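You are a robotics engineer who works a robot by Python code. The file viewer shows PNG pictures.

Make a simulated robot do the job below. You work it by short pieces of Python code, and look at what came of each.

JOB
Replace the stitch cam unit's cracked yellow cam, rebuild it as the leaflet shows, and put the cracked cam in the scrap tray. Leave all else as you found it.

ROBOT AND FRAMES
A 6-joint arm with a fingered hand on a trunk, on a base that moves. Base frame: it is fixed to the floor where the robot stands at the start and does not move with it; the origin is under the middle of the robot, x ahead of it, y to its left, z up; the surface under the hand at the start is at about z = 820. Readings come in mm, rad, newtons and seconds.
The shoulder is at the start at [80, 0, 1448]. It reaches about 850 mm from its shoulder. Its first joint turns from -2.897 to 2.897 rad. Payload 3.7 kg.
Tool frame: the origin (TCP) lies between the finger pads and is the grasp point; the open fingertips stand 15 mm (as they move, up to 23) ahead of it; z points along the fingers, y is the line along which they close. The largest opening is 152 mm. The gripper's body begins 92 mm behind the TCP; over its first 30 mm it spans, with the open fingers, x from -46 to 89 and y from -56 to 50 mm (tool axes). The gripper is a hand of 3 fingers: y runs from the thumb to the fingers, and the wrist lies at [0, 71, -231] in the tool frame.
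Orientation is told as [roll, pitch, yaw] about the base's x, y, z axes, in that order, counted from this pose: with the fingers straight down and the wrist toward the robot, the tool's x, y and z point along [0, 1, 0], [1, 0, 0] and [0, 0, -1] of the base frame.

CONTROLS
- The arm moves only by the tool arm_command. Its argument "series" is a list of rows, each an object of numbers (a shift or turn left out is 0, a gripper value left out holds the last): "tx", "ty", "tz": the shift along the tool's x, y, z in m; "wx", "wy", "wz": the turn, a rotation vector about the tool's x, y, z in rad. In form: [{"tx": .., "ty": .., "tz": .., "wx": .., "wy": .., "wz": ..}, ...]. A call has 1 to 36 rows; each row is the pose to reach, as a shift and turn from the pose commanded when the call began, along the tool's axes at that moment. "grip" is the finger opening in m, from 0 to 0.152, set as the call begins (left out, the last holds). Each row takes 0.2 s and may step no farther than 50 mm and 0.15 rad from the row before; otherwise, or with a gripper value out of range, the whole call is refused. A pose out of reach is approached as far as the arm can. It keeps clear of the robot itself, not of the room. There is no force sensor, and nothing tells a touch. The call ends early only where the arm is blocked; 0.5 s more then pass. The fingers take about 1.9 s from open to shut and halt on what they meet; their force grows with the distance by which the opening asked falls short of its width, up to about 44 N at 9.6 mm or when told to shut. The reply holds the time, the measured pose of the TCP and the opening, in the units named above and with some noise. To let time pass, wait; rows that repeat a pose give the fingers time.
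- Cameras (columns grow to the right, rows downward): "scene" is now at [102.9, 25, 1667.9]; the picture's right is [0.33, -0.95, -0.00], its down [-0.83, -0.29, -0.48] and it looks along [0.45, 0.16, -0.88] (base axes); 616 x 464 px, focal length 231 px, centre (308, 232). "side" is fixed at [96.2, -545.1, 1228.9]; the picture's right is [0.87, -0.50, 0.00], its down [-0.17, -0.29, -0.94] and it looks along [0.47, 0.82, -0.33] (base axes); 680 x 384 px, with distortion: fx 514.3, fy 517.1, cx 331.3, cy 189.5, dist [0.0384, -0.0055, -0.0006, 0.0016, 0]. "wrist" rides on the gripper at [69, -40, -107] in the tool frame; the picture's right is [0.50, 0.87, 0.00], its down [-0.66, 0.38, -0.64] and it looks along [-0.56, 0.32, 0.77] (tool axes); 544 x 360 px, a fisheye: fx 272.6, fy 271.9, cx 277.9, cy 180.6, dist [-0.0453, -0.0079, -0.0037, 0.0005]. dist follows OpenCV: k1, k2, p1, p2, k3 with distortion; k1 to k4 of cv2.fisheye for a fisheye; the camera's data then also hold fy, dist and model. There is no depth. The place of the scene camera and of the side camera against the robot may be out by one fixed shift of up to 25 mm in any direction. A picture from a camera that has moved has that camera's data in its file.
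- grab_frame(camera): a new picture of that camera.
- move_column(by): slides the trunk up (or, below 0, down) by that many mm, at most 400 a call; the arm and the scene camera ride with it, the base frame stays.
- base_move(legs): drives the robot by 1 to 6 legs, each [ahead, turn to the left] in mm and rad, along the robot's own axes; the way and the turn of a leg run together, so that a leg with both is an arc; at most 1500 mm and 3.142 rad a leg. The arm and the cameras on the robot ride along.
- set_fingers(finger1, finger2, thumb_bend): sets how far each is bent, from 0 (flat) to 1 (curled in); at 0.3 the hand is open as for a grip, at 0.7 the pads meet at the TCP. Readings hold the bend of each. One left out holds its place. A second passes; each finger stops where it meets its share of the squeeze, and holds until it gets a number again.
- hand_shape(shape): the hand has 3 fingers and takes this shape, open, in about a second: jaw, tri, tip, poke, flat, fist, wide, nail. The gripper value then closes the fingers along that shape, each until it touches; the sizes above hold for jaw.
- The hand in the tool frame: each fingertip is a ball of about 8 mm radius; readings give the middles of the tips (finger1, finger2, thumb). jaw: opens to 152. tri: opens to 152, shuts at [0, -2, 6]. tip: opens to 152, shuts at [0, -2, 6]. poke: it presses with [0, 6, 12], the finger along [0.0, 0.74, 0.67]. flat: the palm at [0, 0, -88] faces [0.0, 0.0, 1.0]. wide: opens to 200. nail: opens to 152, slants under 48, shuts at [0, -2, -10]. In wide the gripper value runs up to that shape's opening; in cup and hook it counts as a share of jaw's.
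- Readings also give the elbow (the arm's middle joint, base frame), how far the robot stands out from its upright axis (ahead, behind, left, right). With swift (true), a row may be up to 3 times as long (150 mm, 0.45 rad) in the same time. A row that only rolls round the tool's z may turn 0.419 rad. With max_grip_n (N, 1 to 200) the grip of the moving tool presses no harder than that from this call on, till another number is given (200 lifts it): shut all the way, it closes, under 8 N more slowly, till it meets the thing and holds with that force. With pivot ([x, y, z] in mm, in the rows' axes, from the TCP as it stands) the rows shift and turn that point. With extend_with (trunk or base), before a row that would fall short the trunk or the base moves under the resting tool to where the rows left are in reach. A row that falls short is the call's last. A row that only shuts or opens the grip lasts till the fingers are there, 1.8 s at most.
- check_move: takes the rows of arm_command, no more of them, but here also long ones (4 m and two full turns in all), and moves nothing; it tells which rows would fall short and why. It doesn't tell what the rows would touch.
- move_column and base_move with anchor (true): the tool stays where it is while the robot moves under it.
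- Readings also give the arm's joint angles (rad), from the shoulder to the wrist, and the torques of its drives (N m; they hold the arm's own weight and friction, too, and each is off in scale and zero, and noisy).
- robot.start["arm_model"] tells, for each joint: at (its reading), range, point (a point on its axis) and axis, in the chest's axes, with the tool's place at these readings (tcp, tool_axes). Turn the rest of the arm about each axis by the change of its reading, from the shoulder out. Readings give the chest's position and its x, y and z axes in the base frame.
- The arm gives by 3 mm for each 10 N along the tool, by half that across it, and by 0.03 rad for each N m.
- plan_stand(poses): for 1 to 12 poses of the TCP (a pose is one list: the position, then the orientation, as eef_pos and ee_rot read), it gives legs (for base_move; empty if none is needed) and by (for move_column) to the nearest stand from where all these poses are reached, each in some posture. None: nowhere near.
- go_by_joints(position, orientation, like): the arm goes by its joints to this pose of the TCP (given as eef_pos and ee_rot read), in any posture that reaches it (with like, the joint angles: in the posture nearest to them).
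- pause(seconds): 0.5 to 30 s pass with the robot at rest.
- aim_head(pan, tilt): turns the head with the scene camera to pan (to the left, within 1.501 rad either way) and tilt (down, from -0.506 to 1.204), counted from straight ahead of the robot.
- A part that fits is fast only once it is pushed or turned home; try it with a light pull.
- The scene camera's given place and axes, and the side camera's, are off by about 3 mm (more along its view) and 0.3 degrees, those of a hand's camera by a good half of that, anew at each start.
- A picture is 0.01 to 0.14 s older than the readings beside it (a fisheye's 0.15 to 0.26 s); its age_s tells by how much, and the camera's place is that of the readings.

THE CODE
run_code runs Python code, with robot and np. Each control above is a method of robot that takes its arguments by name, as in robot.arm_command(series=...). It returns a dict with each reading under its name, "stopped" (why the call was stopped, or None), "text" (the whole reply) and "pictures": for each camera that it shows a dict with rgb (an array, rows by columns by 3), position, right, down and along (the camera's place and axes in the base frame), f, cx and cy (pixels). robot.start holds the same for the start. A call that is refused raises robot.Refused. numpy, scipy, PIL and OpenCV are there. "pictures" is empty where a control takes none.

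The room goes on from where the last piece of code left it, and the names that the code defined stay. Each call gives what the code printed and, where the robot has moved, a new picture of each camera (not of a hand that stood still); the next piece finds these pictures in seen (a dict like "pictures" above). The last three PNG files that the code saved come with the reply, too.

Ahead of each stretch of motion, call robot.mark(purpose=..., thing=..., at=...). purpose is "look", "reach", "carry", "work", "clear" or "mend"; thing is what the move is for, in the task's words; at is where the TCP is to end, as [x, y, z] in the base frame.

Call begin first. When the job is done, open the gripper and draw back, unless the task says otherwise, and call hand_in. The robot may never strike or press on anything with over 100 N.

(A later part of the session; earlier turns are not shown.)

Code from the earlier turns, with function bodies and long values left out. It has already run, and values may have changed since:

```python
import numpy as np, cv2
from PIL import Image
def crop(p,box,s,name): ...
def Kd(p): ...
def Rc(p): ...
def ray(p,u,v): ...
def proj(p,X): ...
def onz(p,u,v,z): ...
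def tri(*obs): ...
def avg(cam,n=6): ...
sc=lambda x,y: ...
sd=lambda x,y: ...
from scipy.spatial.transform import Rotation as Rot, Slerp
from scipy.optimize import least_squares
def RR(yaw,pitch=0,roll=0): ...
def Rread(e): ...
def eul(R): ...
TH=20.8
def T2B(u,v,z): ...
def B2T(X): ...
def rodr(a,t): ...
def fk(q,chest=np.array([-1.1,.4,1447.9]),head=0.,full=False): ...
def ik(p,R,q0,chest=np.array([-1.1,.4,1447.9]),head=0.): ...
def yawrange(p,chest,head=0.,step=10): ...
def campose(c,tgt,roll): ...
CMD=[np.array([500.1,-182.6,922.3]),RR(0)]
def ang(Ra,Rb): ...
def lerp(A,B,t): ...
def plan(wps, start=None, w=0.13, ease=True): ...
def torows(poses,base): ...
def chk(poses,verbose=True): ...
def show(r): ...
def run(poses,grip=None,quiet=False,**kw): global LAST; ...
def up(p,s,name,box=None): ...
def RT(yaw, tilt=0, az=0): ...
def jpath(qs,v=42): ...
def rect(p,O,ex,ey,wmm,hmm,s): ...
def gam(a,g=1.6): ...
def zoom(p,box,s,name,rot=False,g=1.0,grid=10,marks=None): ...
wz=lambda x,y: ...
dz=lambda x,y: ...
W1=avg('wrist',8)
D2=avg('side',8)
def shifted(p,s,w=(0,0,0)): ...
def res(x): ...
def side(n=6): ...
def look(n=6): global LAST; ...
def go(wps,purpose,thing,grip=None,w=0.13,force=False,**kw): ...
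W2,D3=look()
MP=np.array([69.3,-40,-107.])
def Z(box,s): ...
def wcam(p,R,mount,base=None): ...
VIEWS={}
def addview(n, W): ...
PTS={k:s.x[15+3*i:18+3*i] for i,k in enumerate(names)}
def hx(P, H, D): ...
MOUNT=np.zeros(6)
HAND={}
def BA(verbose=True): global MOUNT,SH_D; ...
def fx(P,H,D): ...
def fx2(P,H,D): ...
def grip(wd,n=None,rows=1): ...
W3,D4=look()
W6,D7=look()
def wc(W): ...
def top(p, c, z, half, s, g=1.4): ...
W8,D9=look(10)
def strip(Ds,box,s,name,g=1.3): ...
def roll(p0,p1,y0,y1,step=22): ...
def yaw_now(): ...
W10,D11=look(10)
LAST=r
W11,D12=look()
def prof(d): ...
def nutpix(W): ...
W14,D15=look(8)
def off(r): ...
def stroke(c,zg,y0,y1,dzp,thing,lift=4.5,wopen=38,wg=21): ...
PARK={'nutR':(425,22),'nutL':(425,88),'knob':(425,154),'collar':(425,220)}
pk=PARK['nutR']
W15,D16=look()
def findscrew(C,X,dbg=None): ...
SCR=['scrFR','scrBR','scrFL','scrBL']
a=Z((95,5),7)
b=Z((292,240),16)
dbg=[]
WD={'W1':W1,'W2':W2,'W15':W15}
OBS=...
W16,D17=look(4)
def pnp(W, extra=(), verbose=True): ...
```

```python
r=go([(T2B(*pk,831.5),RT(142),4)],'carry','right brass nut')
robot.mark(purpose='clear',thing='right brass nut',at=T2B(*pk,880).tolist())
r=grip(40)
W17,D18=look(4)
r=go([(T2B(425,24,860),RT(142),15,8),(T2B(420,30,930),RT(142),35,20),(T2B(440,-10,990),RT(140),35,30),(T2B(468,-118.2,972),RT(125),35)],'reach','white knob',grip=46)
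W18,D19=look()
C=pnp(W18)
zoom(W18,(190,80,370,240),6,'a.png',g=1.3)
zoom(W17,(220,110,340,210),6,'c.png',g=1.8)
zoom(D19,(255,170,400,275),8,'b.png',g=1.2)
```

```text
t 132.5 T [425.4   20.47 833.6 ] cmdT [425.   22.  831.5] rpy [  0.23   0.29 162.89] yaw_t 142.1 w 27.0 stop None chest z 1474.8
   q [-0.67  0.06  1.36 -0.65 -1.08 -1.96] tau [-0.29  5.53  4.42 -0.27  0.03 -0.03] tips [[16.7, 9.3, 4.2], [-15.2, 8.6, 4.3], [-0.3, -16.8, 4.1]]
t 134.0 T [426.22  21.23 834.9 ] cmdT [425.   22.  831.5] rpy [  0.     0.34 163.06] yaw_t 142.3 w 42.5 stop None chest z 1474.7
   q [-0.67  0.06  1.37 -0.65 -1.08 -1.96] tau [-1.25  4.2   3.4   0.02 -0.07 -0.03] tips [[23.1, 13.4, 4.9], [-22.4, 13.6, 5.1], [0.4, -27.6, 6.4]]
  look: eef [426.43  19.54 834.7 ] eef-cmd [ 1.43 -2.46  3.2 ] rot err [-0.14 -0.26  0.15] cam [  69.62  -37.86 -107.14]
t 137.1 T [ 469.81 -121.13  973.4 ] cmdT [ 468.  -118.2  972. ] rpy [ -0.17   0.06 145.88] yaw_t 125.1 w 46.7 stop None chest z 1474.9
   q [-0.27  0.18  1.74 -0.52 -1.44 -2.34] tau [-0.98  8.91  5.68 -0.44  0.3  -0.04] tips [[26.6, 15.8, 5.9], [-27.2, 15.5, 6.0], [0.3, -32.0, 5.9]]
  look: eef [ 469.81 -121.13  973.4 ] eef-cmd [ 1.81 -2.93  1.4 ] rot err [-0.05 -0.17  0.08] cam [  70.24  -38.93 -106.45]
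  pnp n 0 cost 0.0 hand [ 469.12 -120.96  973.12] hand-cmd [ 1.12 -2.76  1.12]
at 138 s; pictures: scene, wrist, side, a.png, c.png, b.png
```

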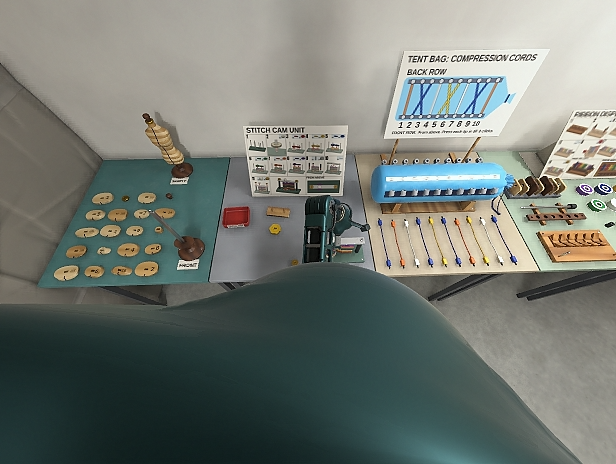

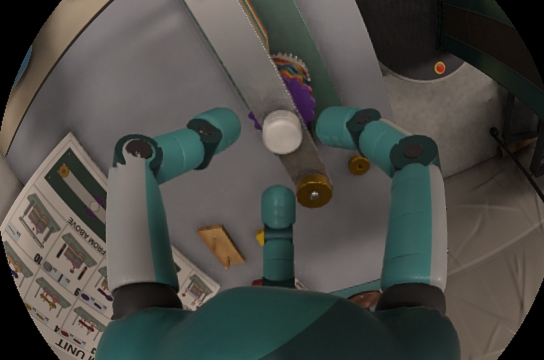

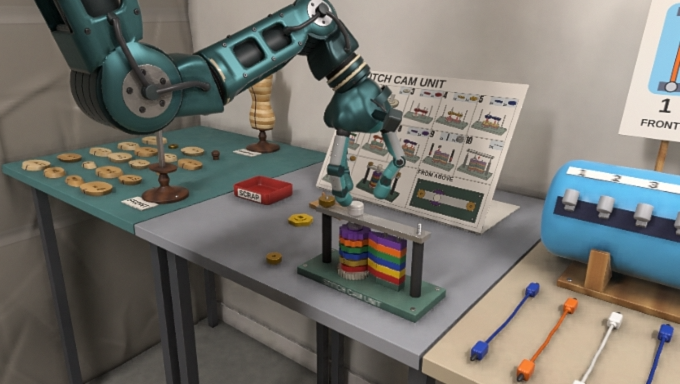

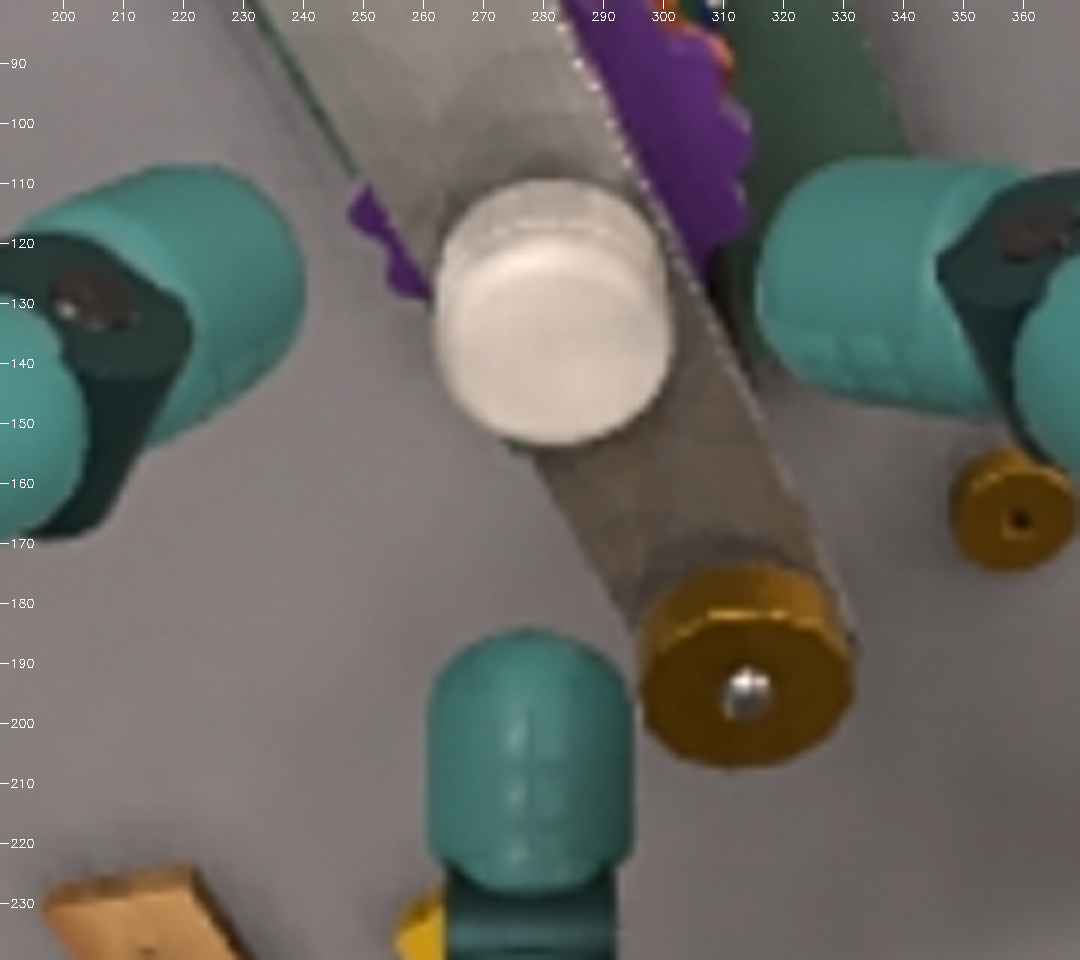

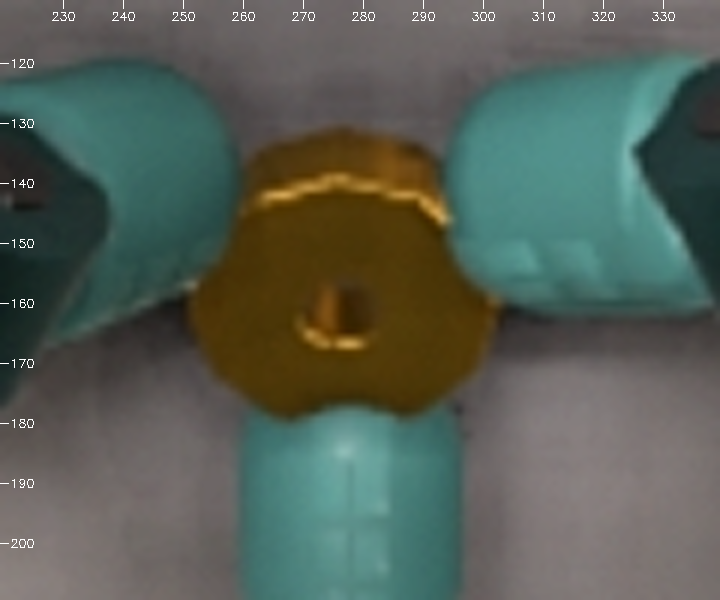

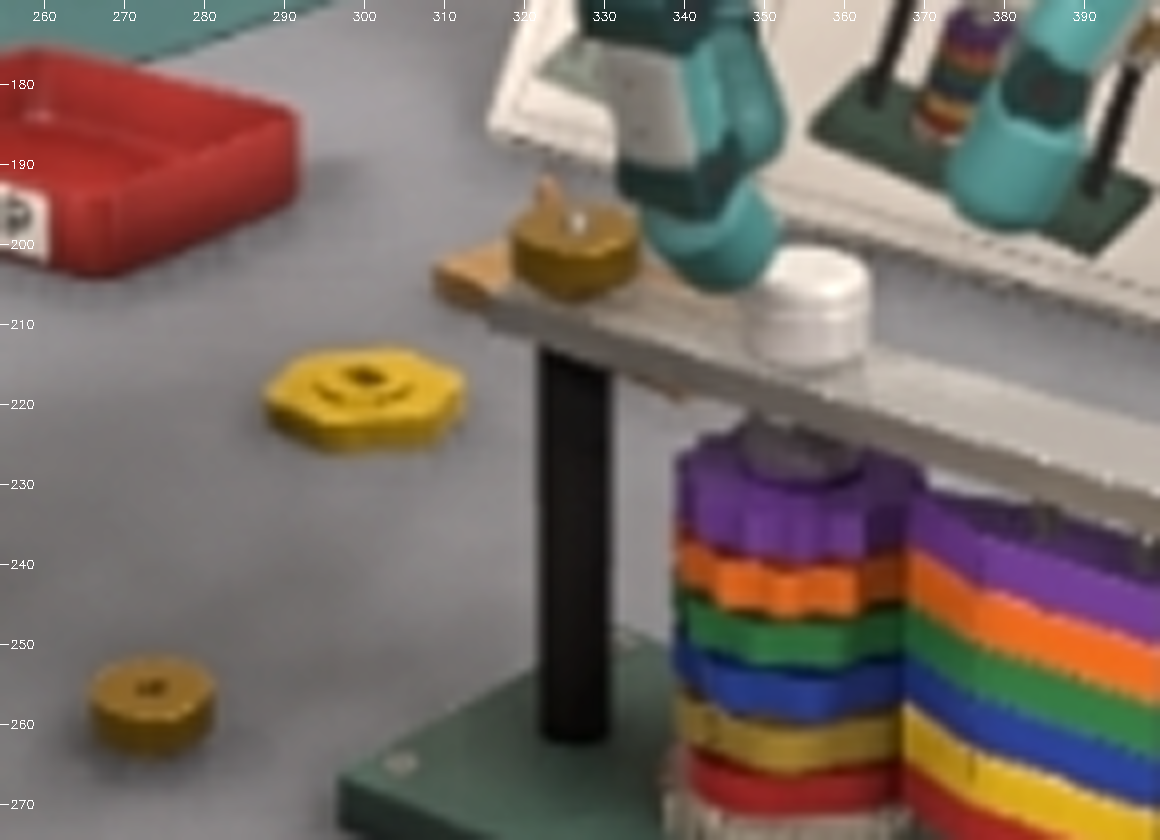

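```python
zz=Z((190,80),6)
addview('W18',W18); OBS+=[('W18','studL',*zz(747,692),.5),('W18','knobtop',*zz(553,345),.7)]
PTS['nutRp']=T2B(426,21,825); OBS+=[('W18','nutRp',*zz(1018,520),.6),('D','nutRp',*Z((255,170),8)(152,688),.4)]
addview('W17',W17); OBS+=[('W17','nutRp',*Z((220,110),6)(338,310),.6)]
C=wcam(*VIEWS['W17'],MOUNT,W17)
for sname in SCR:
    uv=findscrew(C,PTS[sname])
    if uv is not None: OBS.append(('W17',sname,*uv,.4)); print(sname)
BA(False)
for k in ['studL','studR','knobtop','nutRp','cornFR']: print(k,B2T(PTS[k]))
print(MOUNT,B2T(HAND['W18'][0]-CMD[0]))
```

```text
scrFL
studL [467.27 -62.29 936.5 ]
studR [ 467.73 -228.58  936.51]
knobtop [ 467.88 -118.3   939.95]
nutRp [426.52  21.32 824.72]
cornFR [ 424.49 -254.41  824.87]
[ 2.25 -1.31 -0.11 -0.   -0.    0.  ] [ 1.4  -2.5   1.28]
at 138 s; pictures: none, as the robot has not moved
```

```python
CMD[0]=HAND['W18'][0].copy()
KN=np.array([467.7,-118.3])
r=go([(T2B(*KN,958),RT(121),12,3),(T2B(*KN,947.3),RT(120),7)],'reach','white knob',grip=40)
r=grip(19)
W19,D20=look(4)
r=go([(T2B(*KN,954),RT(120),2.5)],'work','white knob')
W20,D21=look(4)
strip([W19,W20],(230,110,330,215),7,'a.png',1.3)
strip([D20,D21],(325,185,390,240),10,'b.png',1.2)
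```

```text
t 138.7 T [ 466.99 -116.42  947.1 ] cmdT [ 467.7 -118.3  947.3] rpy [  0.11   0.17 140.83] yaw_t 120.0 w 39.4 stop None chest z 1474.9
   q [-0.29  0.18  1.65 -0.57 -1.41 -2.2 ] tau [-0.07  8.29  6.22 -0.46  0.28 -0.08] tips [[24.5, 14.3, 6.1], [-23.3, 14.5, 5.8], [0.4, -28.4, 5.3]]
t 140.7 T [ 466.98 -116.74  946.6 ] cmdT [ 467.7 -118.3  947.3] rpy [  0.23   0.11 140.83] yaw_t 120.0 w 22.9 stop None chest z 1475.7
   q [-0.29  0.18  1.65 -0.57 -1.41 -2.2 ] tau [-1.33 10.37  8.59 -0.46  0.67  0.08] tips [[15.4, 9.1, 4.7], [-13.2, 7.8, 4.4], [0.1, -18.0, 5.7]]
  look: eef [ 468.   -116.59  946.7 ] eef-cmd [ 0.3   1.71 -0.6 ] rot err [-0.29  0.01  0.03] cam [  71.1   -40.22 -106.2 ]
t 143.2 T [ 466.53 -116.24  953.7 ] cmdT [ 467.7 -118.3  954. ] rpy [  0.11   0.17 140.83] yaw_t 120.0 w 23.2 stop None chest z 1474.9
   q [-0.29  0.18  1.67 -0.57 -1.43 -2.21] tau [-1.05  8.7   6.69 -0.63  0.2   0.02] tips [[14.3, 7.4, 4.4], [-13.7, 8.4, 3.6], [-0.2, -17.6, 5.5]]
  look: eef [ 467.01 -116.1   953.8 ] eef-cmd [-0.69  2.2  -0.2 ] rot err [-0.27 -0.15  0.03] cam [  69.99  -43.45 -106.84]
at 144 s; pictures: scene, wrist, side, a.png, b.png
```

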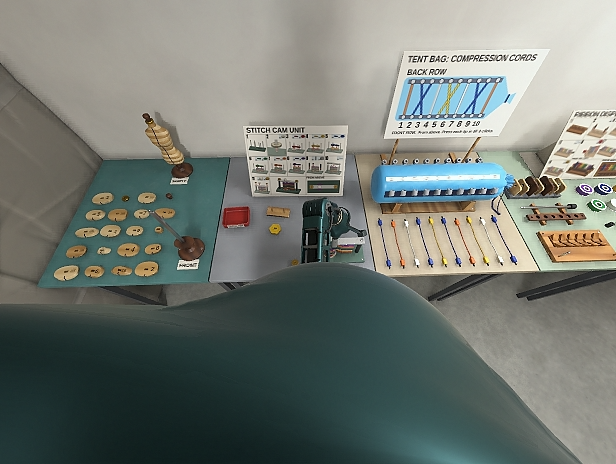

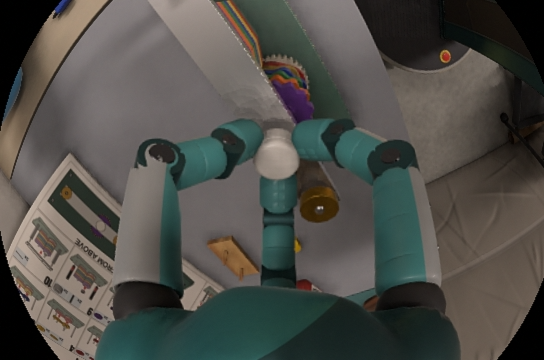

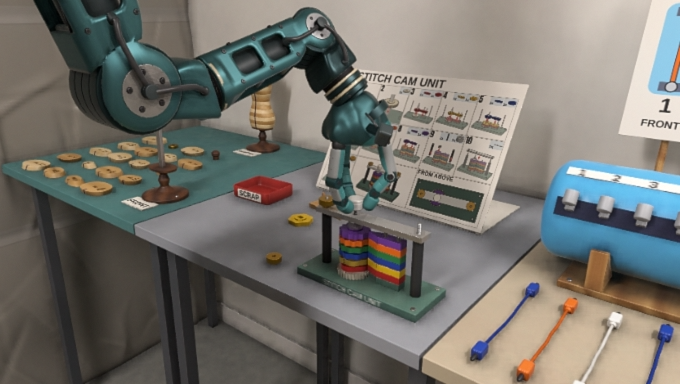

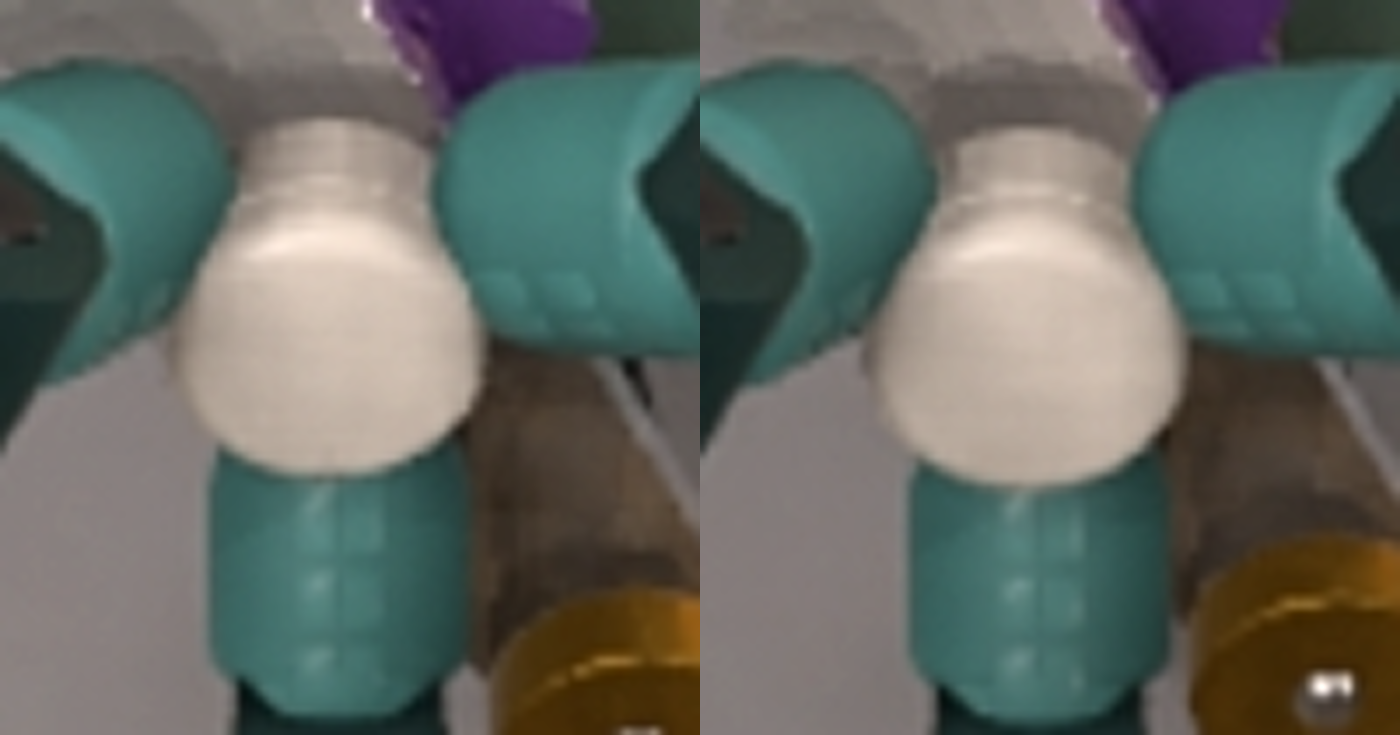

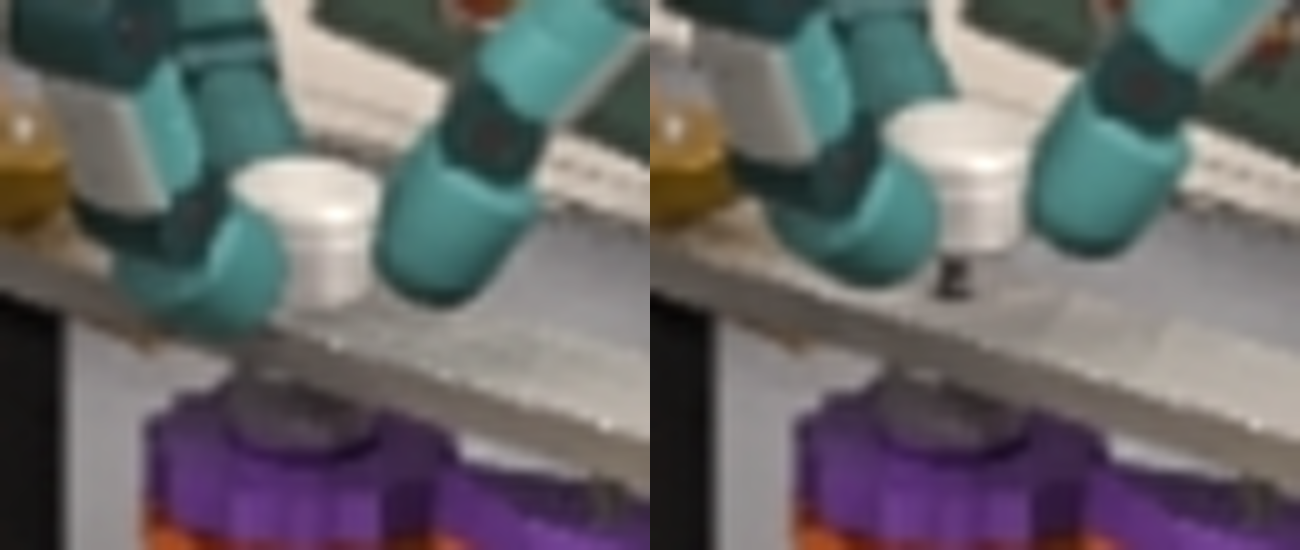

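```python
CMD[0]=CMD[0]+T2B(-0.7,1.8,-0.1)
pk=PARK['knob']
r=go([(CMD[0]+[0,0,16],RT(120),7,4),(T2B(462,-90,988),RT(124),25,15),(T2B(428,120,960),RT(142),42,30),(T2B(*pk,880),RT(145),30,15),(T2B(*pk,845),RT(145),16,0),(T2B(*pk,835.2),RT(145),5)],'carry','white knob')
W21,D22=look(4)
zoom(W21,(200,100,360,220),6,'a.png',g=1.6)
```

```text
t 147.6 T [424.32 153.1  834.5 ] cmdT [425.  154.  835.2] rpy [ -0.06  -0.11 165.7 ] yaw_t 144.9 w 23.4 stop None chest z 1474.9
   q [-1.01  0.25  1.12 -0.71 -1.22 -1.68] tau [-0.37  8.56  5.68 -0.63 -0.01 -0.01] tips [[13.6, 7.5, 4.1], [-13.7, 8.4, 3.6], [-0.2, -17.6, 5.5]]
  look: eef [424.25 152.91 834.4 ] eef-cmd [-0.75 -1.09 -0.8 ] rot err [ 0.08  0.1  -0.1 ] cam [  69.19  -40.46 -107.35]
at 148 s; pictures: scene, wrist, side, a.png
```

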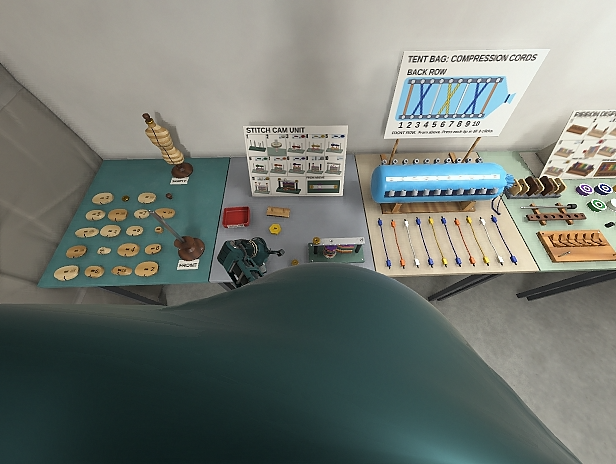

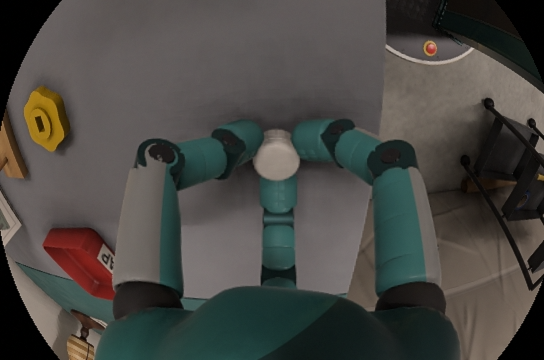

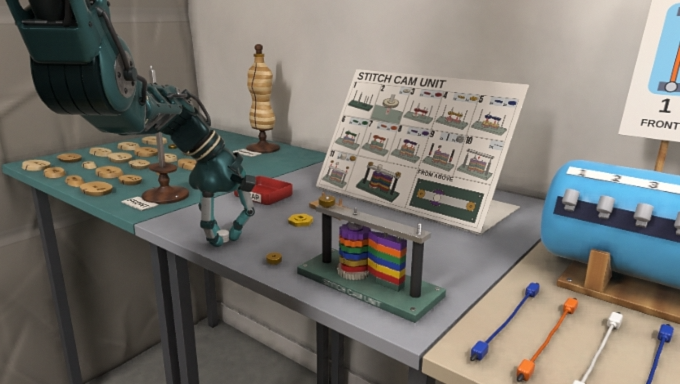

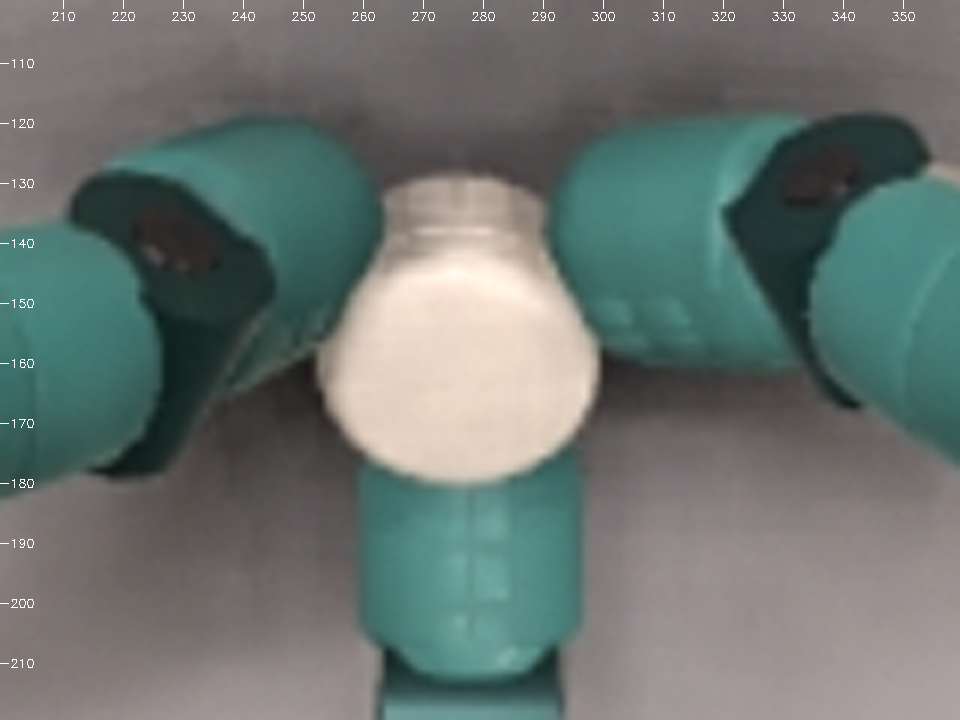

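```python
robot.mark(purpose='clear',thing='white knob',at=T2B(*pk,870).tolist())
r=run([(CMD[0]+[0,0,.5],CMD[1]),(CMD[0]+[0,0,1.2],CMD[1]),(CMD[0]+[0,0,1.5],CMD[1]),(CMD[0]+[0,0,2],CMD[1])],grip=42)
W22,D23=look(3)
NL=np.array([467.2,-62.4])
r=go([(T2B(*pk,862),RT(145),14,8),(T2B(435,110,945),RT(132),35,30),(T2B(460,-20,972),RT(100),35,20),(T2B(*NL,958),RT(76),20)],'reach','left brass nut',grip=40)
W23,D24=look()
C=pnp(W23)
zoom(W23,(190,80,370,240),6,'a.png',g=1.3,marks=[proj(C,[PTS['studL']])])
zoom(D24,(200,170,400,275),6,'b.png',g=1.2)
```

```text
t 150.2 T [424.32 153.1  835.9 ] cmdT [425.  154.  837.2] rpy [ -0.06  -0.11 165.7 ] yaw_t 144.9 w 42.7 stop None chest z 1474.9
   q [-1.01  0.25  1.13 -0.7  -1.22 -1.68] tau [-0.68  8.71  5.72 -0.48 -0.03 -0.12] tips [[26.8, 15.5, 6.7], [-27.6, 15.4, 7.3], [0.4, -29.8, 6.0]]
  look: eef [424.39 153.29 835.9 ] eef-cmd [-0.61 -0.71 -1.3 ] rot err [ 0.08  0.1  -0.1 ] cam [  69.65  -40.27 -106.95]
t 153.8 T [465.03 -62.72 958.  ] cmdT [467.2 -62.4 958. ] rpy [-0.17 -0.11 96.72] yaw_t 75.9 w 39.8 stop None chest z 1474.9
   q [-0.45  0.34  1.46 -0.71 -1.95 -1.46] tau [-0.25 10.23  5.2  -0.6   0.   -0.15] tips [[25.3, 14.0, 5.5], [-25.1, 13.9, 6.0], [0.1, -27.9, 6.2]]
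  look: eef [465.54 -62.81 958.  ] eef-cmd [-1.66 -0.41  0.  ] rot err [ 0.02 -0.17  0.03] cam [  68.87  -40.36 -107.11]
  pnp n 2 cost 0.4 hand [465.87 -62.61 958.28] hand-cmd [-1.33 -0.21  0.28]
at 154 s; pictures: scene, wrist, side, a.png, b.png
```

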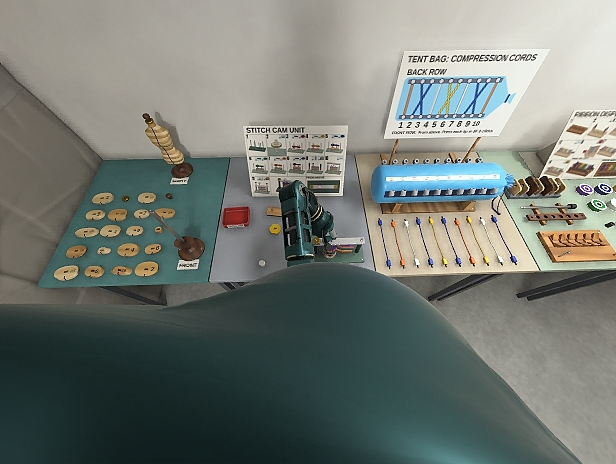

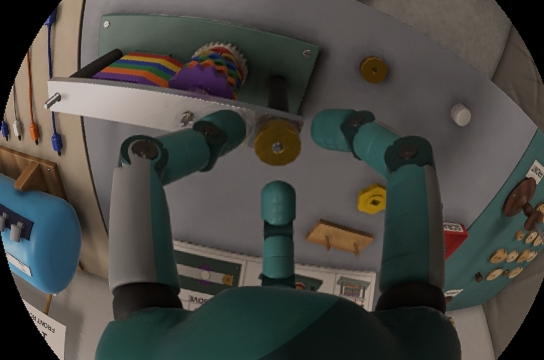

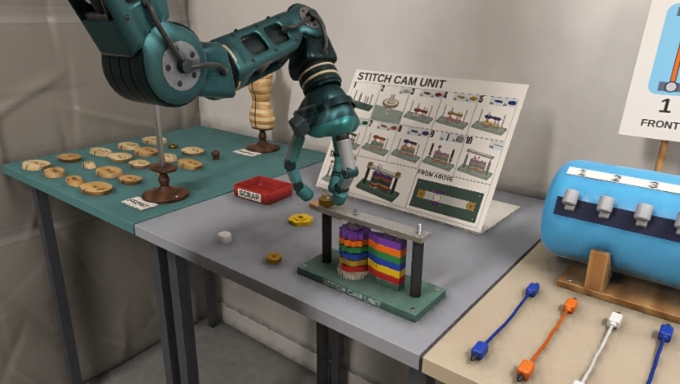

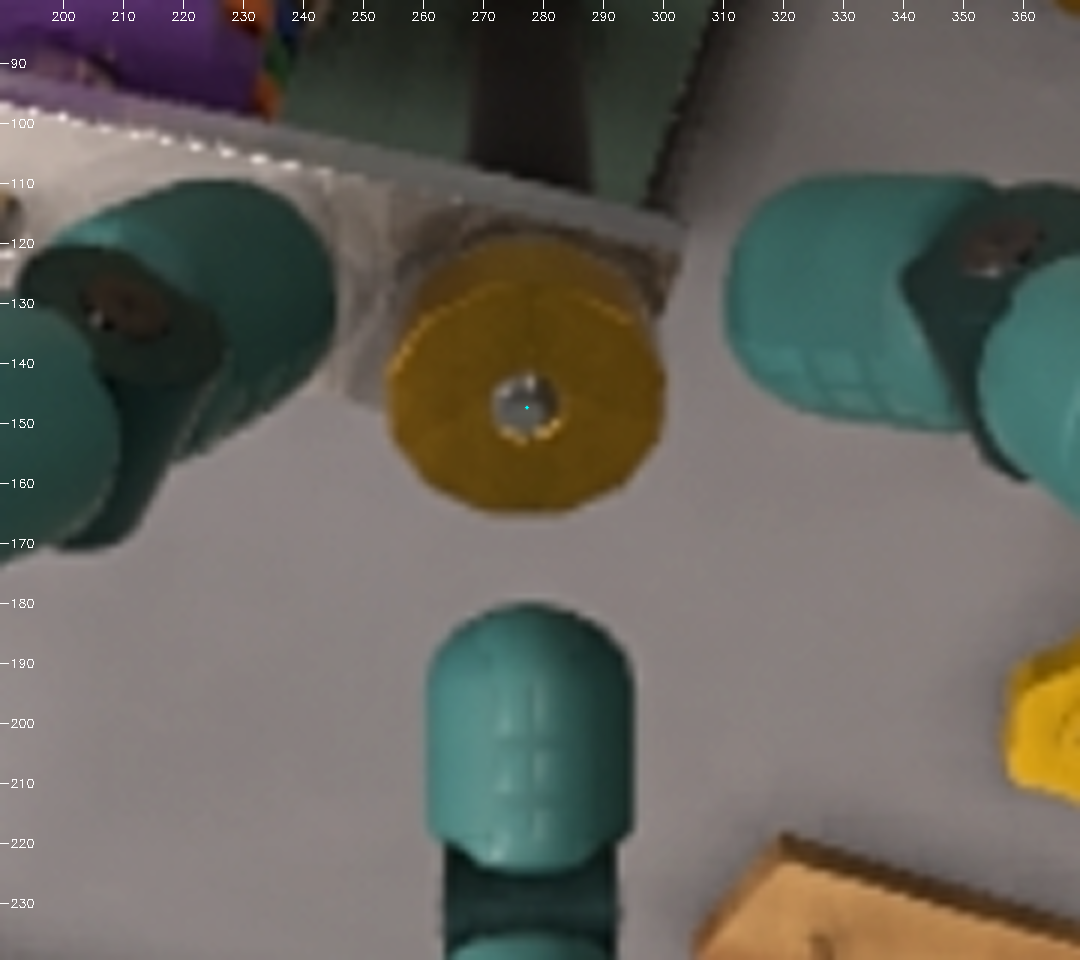

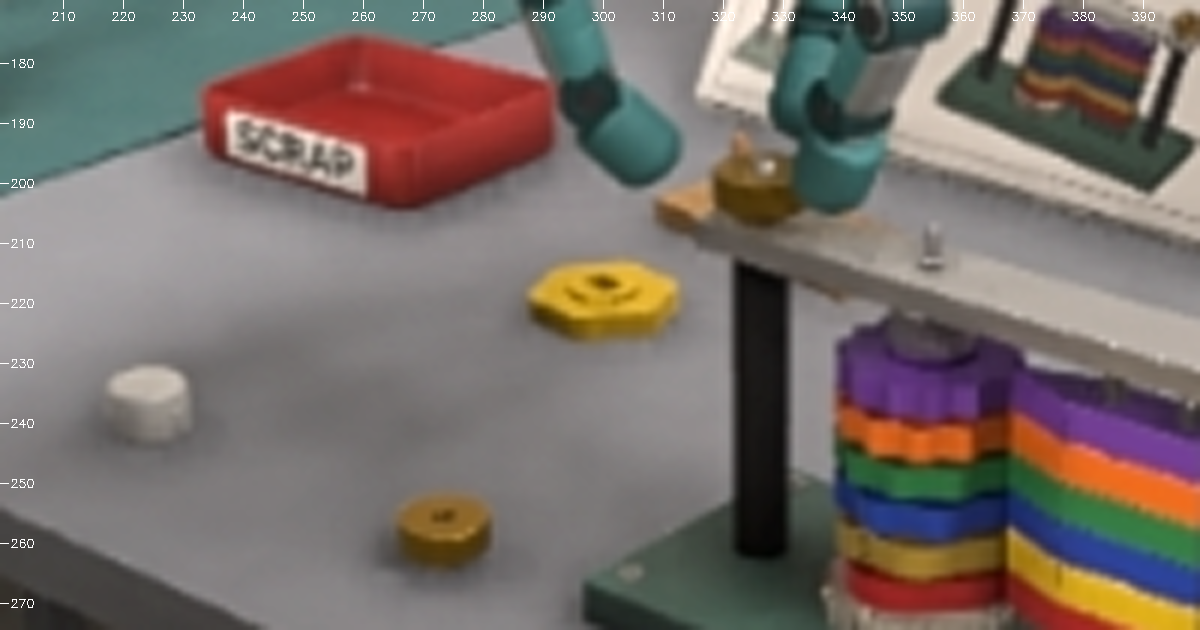

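```python
NLc=NL+[0.5,0.1]
p=T2B(*NLc,946.4)
r=go([(p,RT(70),6)],'reach','left brass nut')
r=grip(20)
if off(r)<4:
    robot.mark(purpose='work',thing='left brass nut',at=p.tolist())
    r=run(roll(p+[0,0,.3],p+[0,0,1.8],70,164,16))
    W24,D25=look(4)
    zoom(W24,(220,110,340,215),7,'a.png',g=1.5)
```

```text
t 155.1 T [466.44 -63.26 946.1 ] cmdT [467.7 -62.3 946.4] rpy [-0.29  0.06 90.81] yaw_t 70.0 w 39.8 stop None chest z 1474.9
   q [-0.44  0.36  1.38 -0.69 -1.97 -1.34] tau [-0.24  9.36  4.88 -0.5  -0.19 -0.14] tips [[25.3, 14.0, 5.5], [-25.1, 13.9, 6.0], [0.1, -27.9, 6.2]]
t 156.5 T [468.12 -63.04 946.  ] cmdT [467.7 -62.3 946.4] rpy [-0.17 -0.06 90.81] yaw_t 70.0 w 24.1 stop None chest z 1474.9
   q [-0.44  0.36  1.38 -0.69 -1.97 -1.34] tau [-0.13 10.83  6.04 -0.78 -0.22 -0.03] tips [[15.7, 9.4, 5.5], [-15.8, 9.2, 4.8], [-0.1, -19.1, 4.7]]
t 158.2 T [465.78 -61.62 946.6 ] cmdT [467.7 -62.3 948.2] rpy [   0.17    0.06 -175.15] yaw_t 164.0 w 23.1 stop None chest z 1474.0
   q [-0.32  0.08  1.77 -0.17 -1.18 -2.9 ] tau [-0.28  9.71  8.37 -0.69  1.34 -0.3 ] tips [[16.0, 9.0, 6.4], [-15.8, 9.2, 4.8], [-0.2, -17.9, 5.3]]
  look: eef [465.75 -61.39 946.6 ] eef-cmd [-1.95  0.91 -1.6 ] rot err [-0.28 -0.08  0.28] cam [  70.16  -40.21 -108.31]
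at 159 s; pictures: scene, wrist, side, a.png
```

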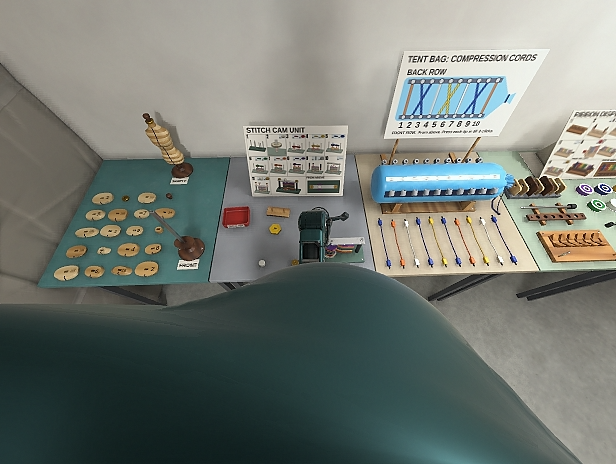

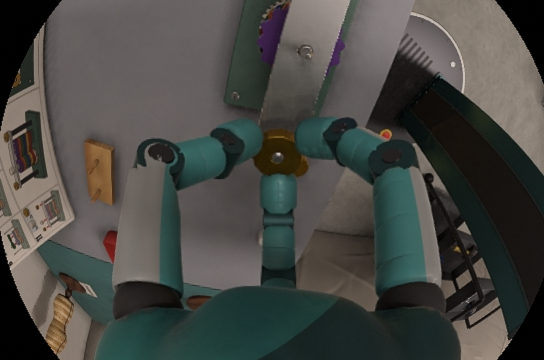

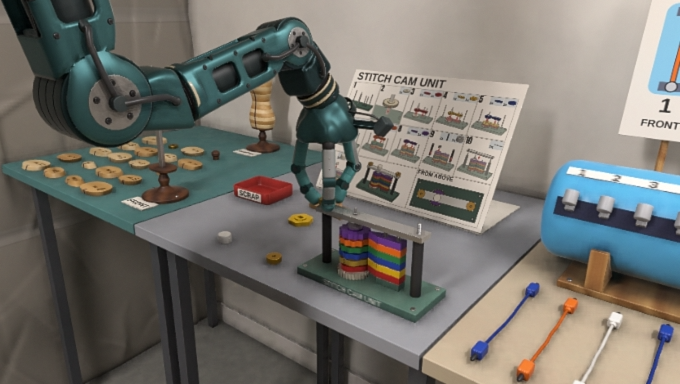

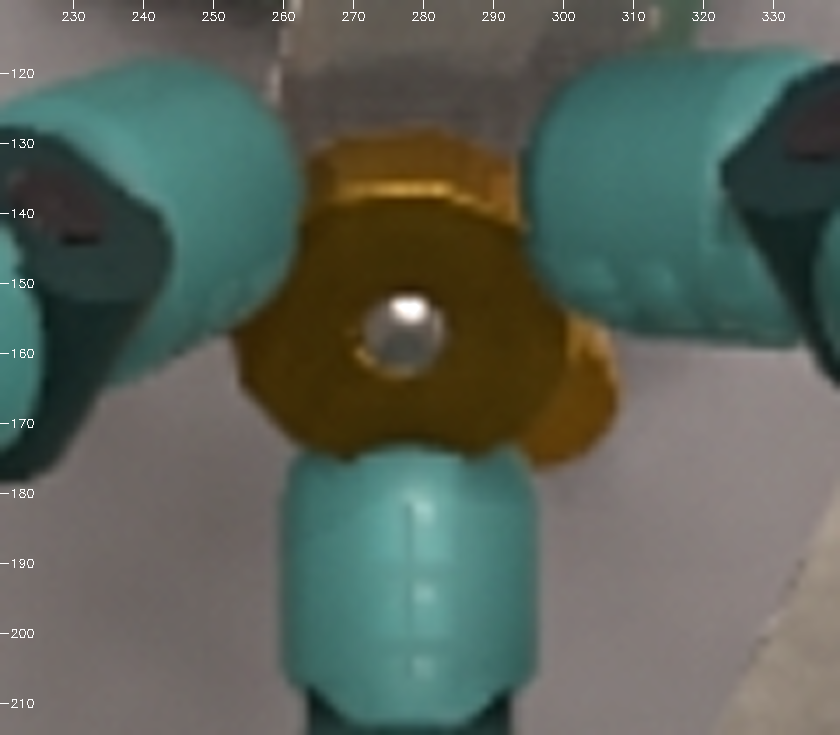

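```python
def yaw_now(): 
    y=(np.degrees(eul(CMD[1])[2])-TH+180)%360-180
    return y
WW=[W24]; rise=.3
for k in range(5):
    r=stroke(NLc,946.1+rise*.8,68,168,2.0,'left brass nut',lift=4); rise+=.33
    if off(r)>4.5: break
    if k in(2,4): W,D=look(3); WW.append(W)
strip(WW,(255,120,299,185),12,'a.png',1.6); print(rise)
```

```text
t 164.4 T [466.62 -63.33 946.8 ] cmdT [467.7  -62.3  948.34] rpy [   0.46    0.23 -170.91] yaw_t 168.3 w 26.0 stop None chest z 1475.0
   q [-0.3   0.07  1.78 -0.11 -1.16 -2.99] tau [ 0.93  9.58  9.75 -0.82  1.38 -0.36] tips [[15.1, 9.8, 5.3], [-14.5, 8.8, 3.5], [-0.3, -17.9, 4.8]]
t 170.4 T [468.02 -63.32 945.8 ] cmdT [467.7 -62.3 948.6] rpy [  -0.06   -0.29 -171.31] yaw_t 167.9 w 27.0 stop None chest z 1475.7
   q [-0.3   0.08  1.77 -0.1  -1.16 -2.98] tau [-0.51  8.85  8.98  0.04  0.89 -0.1 ] tips [[15.1, 9.0, 5.8], [-16.3, 8.8, 4.7], [0.0, -16.8, 3.7]]
t 176.6 T [467.76 -61.19 945.8 ] cmdT [467.7  -62.3  948.87] rpy [   0.11    0.23 -170.97] yaw_t 168.2 w 26.1 stop None chest z 1476.0
   q [-0.3   0.08  1.77 -0.1  -1.16 -2.99] tau [ 0.27 10.44  9.02 -0.19  1.53 -0.08] tips [[15.6, 8.4, 5.1], [-15.3, 8.5, 4.4], [-0.7, -18.2, 3.3]]
  look: eef [467.85 -61.23 945.8 ] eef-cmd [ 0.15  1.07 -3.07] rot err [ 0.05 -0.34  0.23] cam [  70.32  -39.18 -106.87]
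t 182.9 T [468.23 -62.76 947.1 ] cmdT [467.7  -62.3  949.13] rpy [   0.23    0.   -171.09] yaw_t 168.1 w 26.2 stop None chest z 1475.4
   q [-0.3   0.08  1.77 -0.1  -1.16 -2.99] tau [-1.86 10.99  8.57  0.5   1.41  0.26] tips [[16.1, 8.7, 4.1], [-16.5, 8.8, 4.2], [0.0, -16.9, 5.4]]
t 188.6 T [466.01 -61.28 947.8 ] cmdT [467.7 -62.3 949.4] rpy [   0.06    0.29 -170.86] yaw_t 168.3 w 25.0 stop None chest z 1474.1
   q [-0.3   0.08  1.78 -0.1  -1.16 -2.99] tau [-0.54 11.06  9.29  0.04  1.81  0.  ] tips [[15.7, 9.6, 4.2], [-16.0, 9.4, 4.9], [-0.4, -19.2, 4.7]]
  look: eef [466.01 -61.28 947.8 ] eef-cmd [-1.69  1.02 -1.6 ] rot err [ 0.1  -0.27  0.34] cam [  69.92  -39.81 -107.27]
1.9500000000000002
at 189 s; pictures: scene, wrist, side, a.png
```

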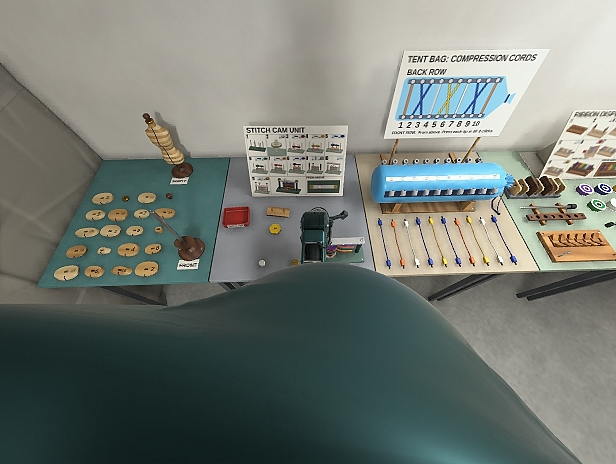

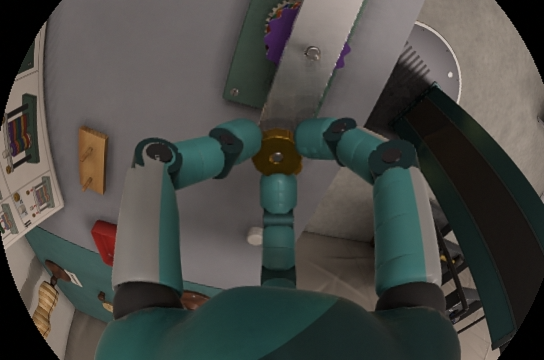

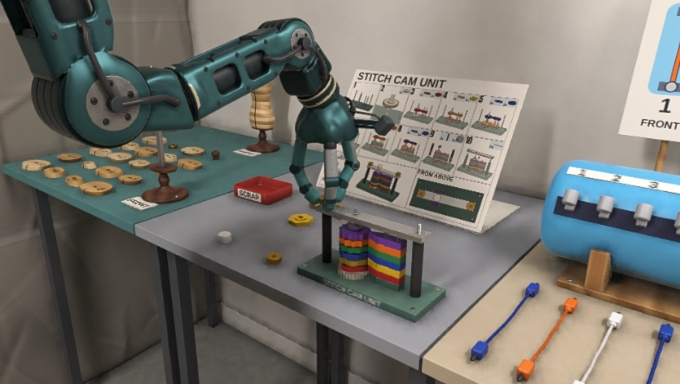

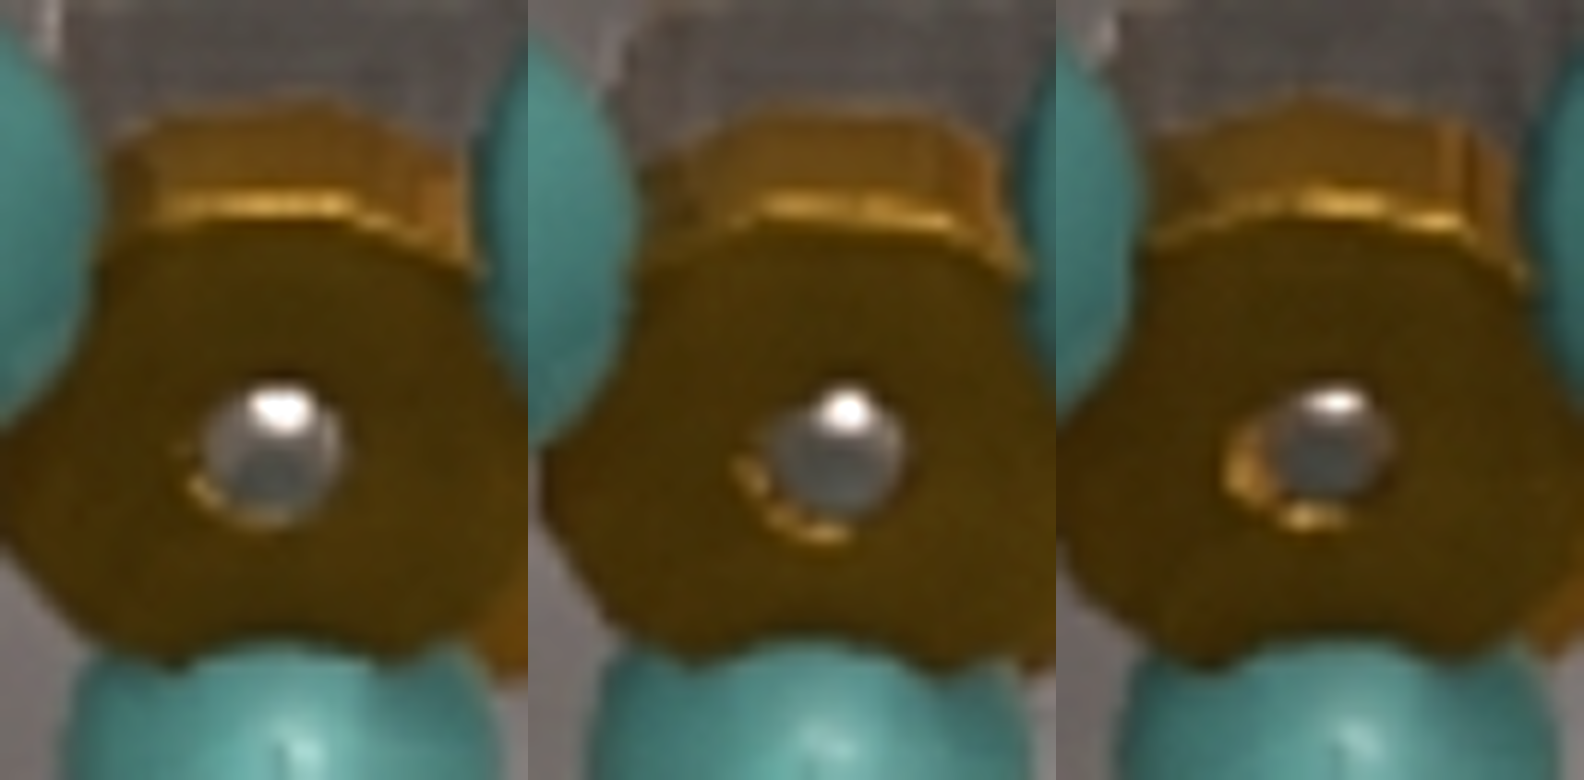

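```python
WW=[]; tot=594
for k in range(10):
    r=stroke(NLc,946.4+rise*.55,68,168,2.3,'left brass nut',lift=max(1,5-rise)); rise+=.33; tot+=100
    if off(r)>4.5: break
    if tot>1250:
        W,D=look(3); WW.append(W)
        if LAST['joint torques'][3]<7.3 or tot>1480: break
strip(WW,(255,120,299,185),12,'a.png',1.6); print(rise,tot)
```

```text
t 195.3 T [467.   -63.47 948.6 ] cmdT [467.7  -62.3  949.77] rpy [   0.06    0.34 -170.91] yaw_t 168.3 w 23.8 stop None chest z 1474.5
   q [-0.3   0.08  1.78 -0.1  -1.16 -2.99] tau [-0.03 10.98 10.27 -0.18  1.72 -0.1 ] tips [[15.8, 9.2, 6.7], [-15.7, 8.5, 4.9], [0.0, -18.3, 4.8]]
t 202.2 T [468.94 -61.75 948.4 ] cmdT [467.7  -62.3  949.95] rpy [   0.17   -0.29 -171.03] yaw_t 168.2 w 24.4 stop None chest z 1475.0
   q [-0.31  0.09  1.77 -0.11 -1.17 -2.99] tau [ 0.33  9.33  9.28 -0.41  1.1  -0.15] tips [[16.8, 10.2, 4.9], [-14.8, 8.5, 4.5], [-0.4, -16.9, 4.0]]
t 208.6 T [467.45 -63.96 947.3 ] cmdT [467.7  -62.3  950.14] rpy [   0.      0.11 -171.26] yaw_t 167.9 w 27.5 stop None chest z 1475.1
   q [-0.3   0.08  1.78 -0.1  -1.16 -2.98] tau [-1.79  9.85  8.05  0.34  0.79  0.23] tips [[14.8, 9.4, 4.3], [-14.8, 8.5, 4.4], [-0.5, -17.5, 3.4]]
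t 215.0 T [466.96 -63.56 947.6 ] cmdT [467.7  -62.3  950.32] rpy [   0.29    0.23 -170.97] yaw_t 168.2 w 23.8 stop None chest z 1475.4
   q [-0.3   0.08  1.78 -0.11 -1.17 -2.99] tau [-1.07 10.45  9.67  0.67  1.15  0.28] tips [[15.8, 9.3, 4.6], [-15.7, 9.8, 5.1], [-0.3, -18.0, 5.1]]
t 222.5 T [464.24 -62.   948.4 ] cmdT [467.7 -62.3 950.5] rpy [   0.11    0.17 -170.86] yaw_t 168.3 w 27.3 stop None chest z 1475.4
   q [-0.3   0.07  1.78 -0.1  -1.17 -2.99] tau [ 0.43 12.6  10.76 -0.54  2.1  -0.16] tips [[15.1, 7.8, 3.7], [-15.6, 8.0, 3.4], [-0.1, -19.6, 3.5]]
t 229.5 T [465.87 -62.51 947.  ] cmdT [467.7  -62.3  950.68] rpy [   0.17   -0.11 -171.03] yaw_t 168.2 w 25.0 stop None chest z 1474.9
   q [-0.3   0.08  1.78 -0.1  -1.18 -2.99] tau [ 0.68 10.02  9.17 -0.74  1.37 -0.31] tips [[14.7, 9.0, 4.9], [-14.7, 9.2, 5.0], [0.3, -19.1, 5.4]]
t 236.6 T [466.63 -62.47 948.4 ] cmdT [467.7  -62.3  950.86] rpy [  -0.23    0.06 -171.37] yaw_t 167.8 w 25.3 stop None chest z 1475.2
   q [-0.3   0.08  1.78 -0.1  -1.17 -2.98] tau [-0.56 10.1   9.05  0.    0.88 -0.07] tips [[16.0, 9.9, 5.3], [-14.7, 9.3, 4.7], [-0.3, -18.3, 5.1]]
  look: eef [466.72 -62.51 948.5 ] eef-cmd [-0.98 -0.21 -2.36] rot err [ 0.35 -0.   -0.17] cam [  68.53  -39.37 -107.97]
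t 243.3 T [466.78 -62.64 948.8 ] cmdT [467.7  -62.3  951.04] rpy [   0.      0.06 -171.26] yaw_t 167.9 w 25.9 stop None chest z 1475.3
   q [-0.3   0.08  1.78 -0.1  -1.17 -2.99] tau [-1.3   9.36  9.28  0.61  1.23  0.21] tips [[15.9, 8.2, 5.2], [-15.4, 8.7, 2.8], [-0.5, -18.3, 4.7]]
  look: eef [466.71 -62.83 949.  ] eef-cmd [-0.99 -0.53 -2.04] rot err [-0.01  0.06 -0.06] cam [  69.36  -41.03 -106.24]
t 250.2 T [467.36 -63.07 953.5 ] cmdT [467.7  -62.3  951.22] rpy [   0.29    0.29 -171.09] yaw_t 168.1 w 24.2 stop None chest z 1475.0
   q [-0.3   0.09  1.79 -0.1  -1.18 -2.99] tau [-0.65  8.85  7.15  0.09  1.43  0.05] tips [[16.7, 8.5, 5.1], [-16.3, 8.6, 4.9], [0.4, -18.3, 4.9]]
  look: eef [467.36 -63.07 953.5 ] eef-cmd [-0.34 -0.77  2.28] rot err [-0.13 -0.31  0.11] cam [  69.32  -40.32 -105.59]
4.920000000000001 1494
at 251 s; pictures: scene, wrist, side, a.png
```

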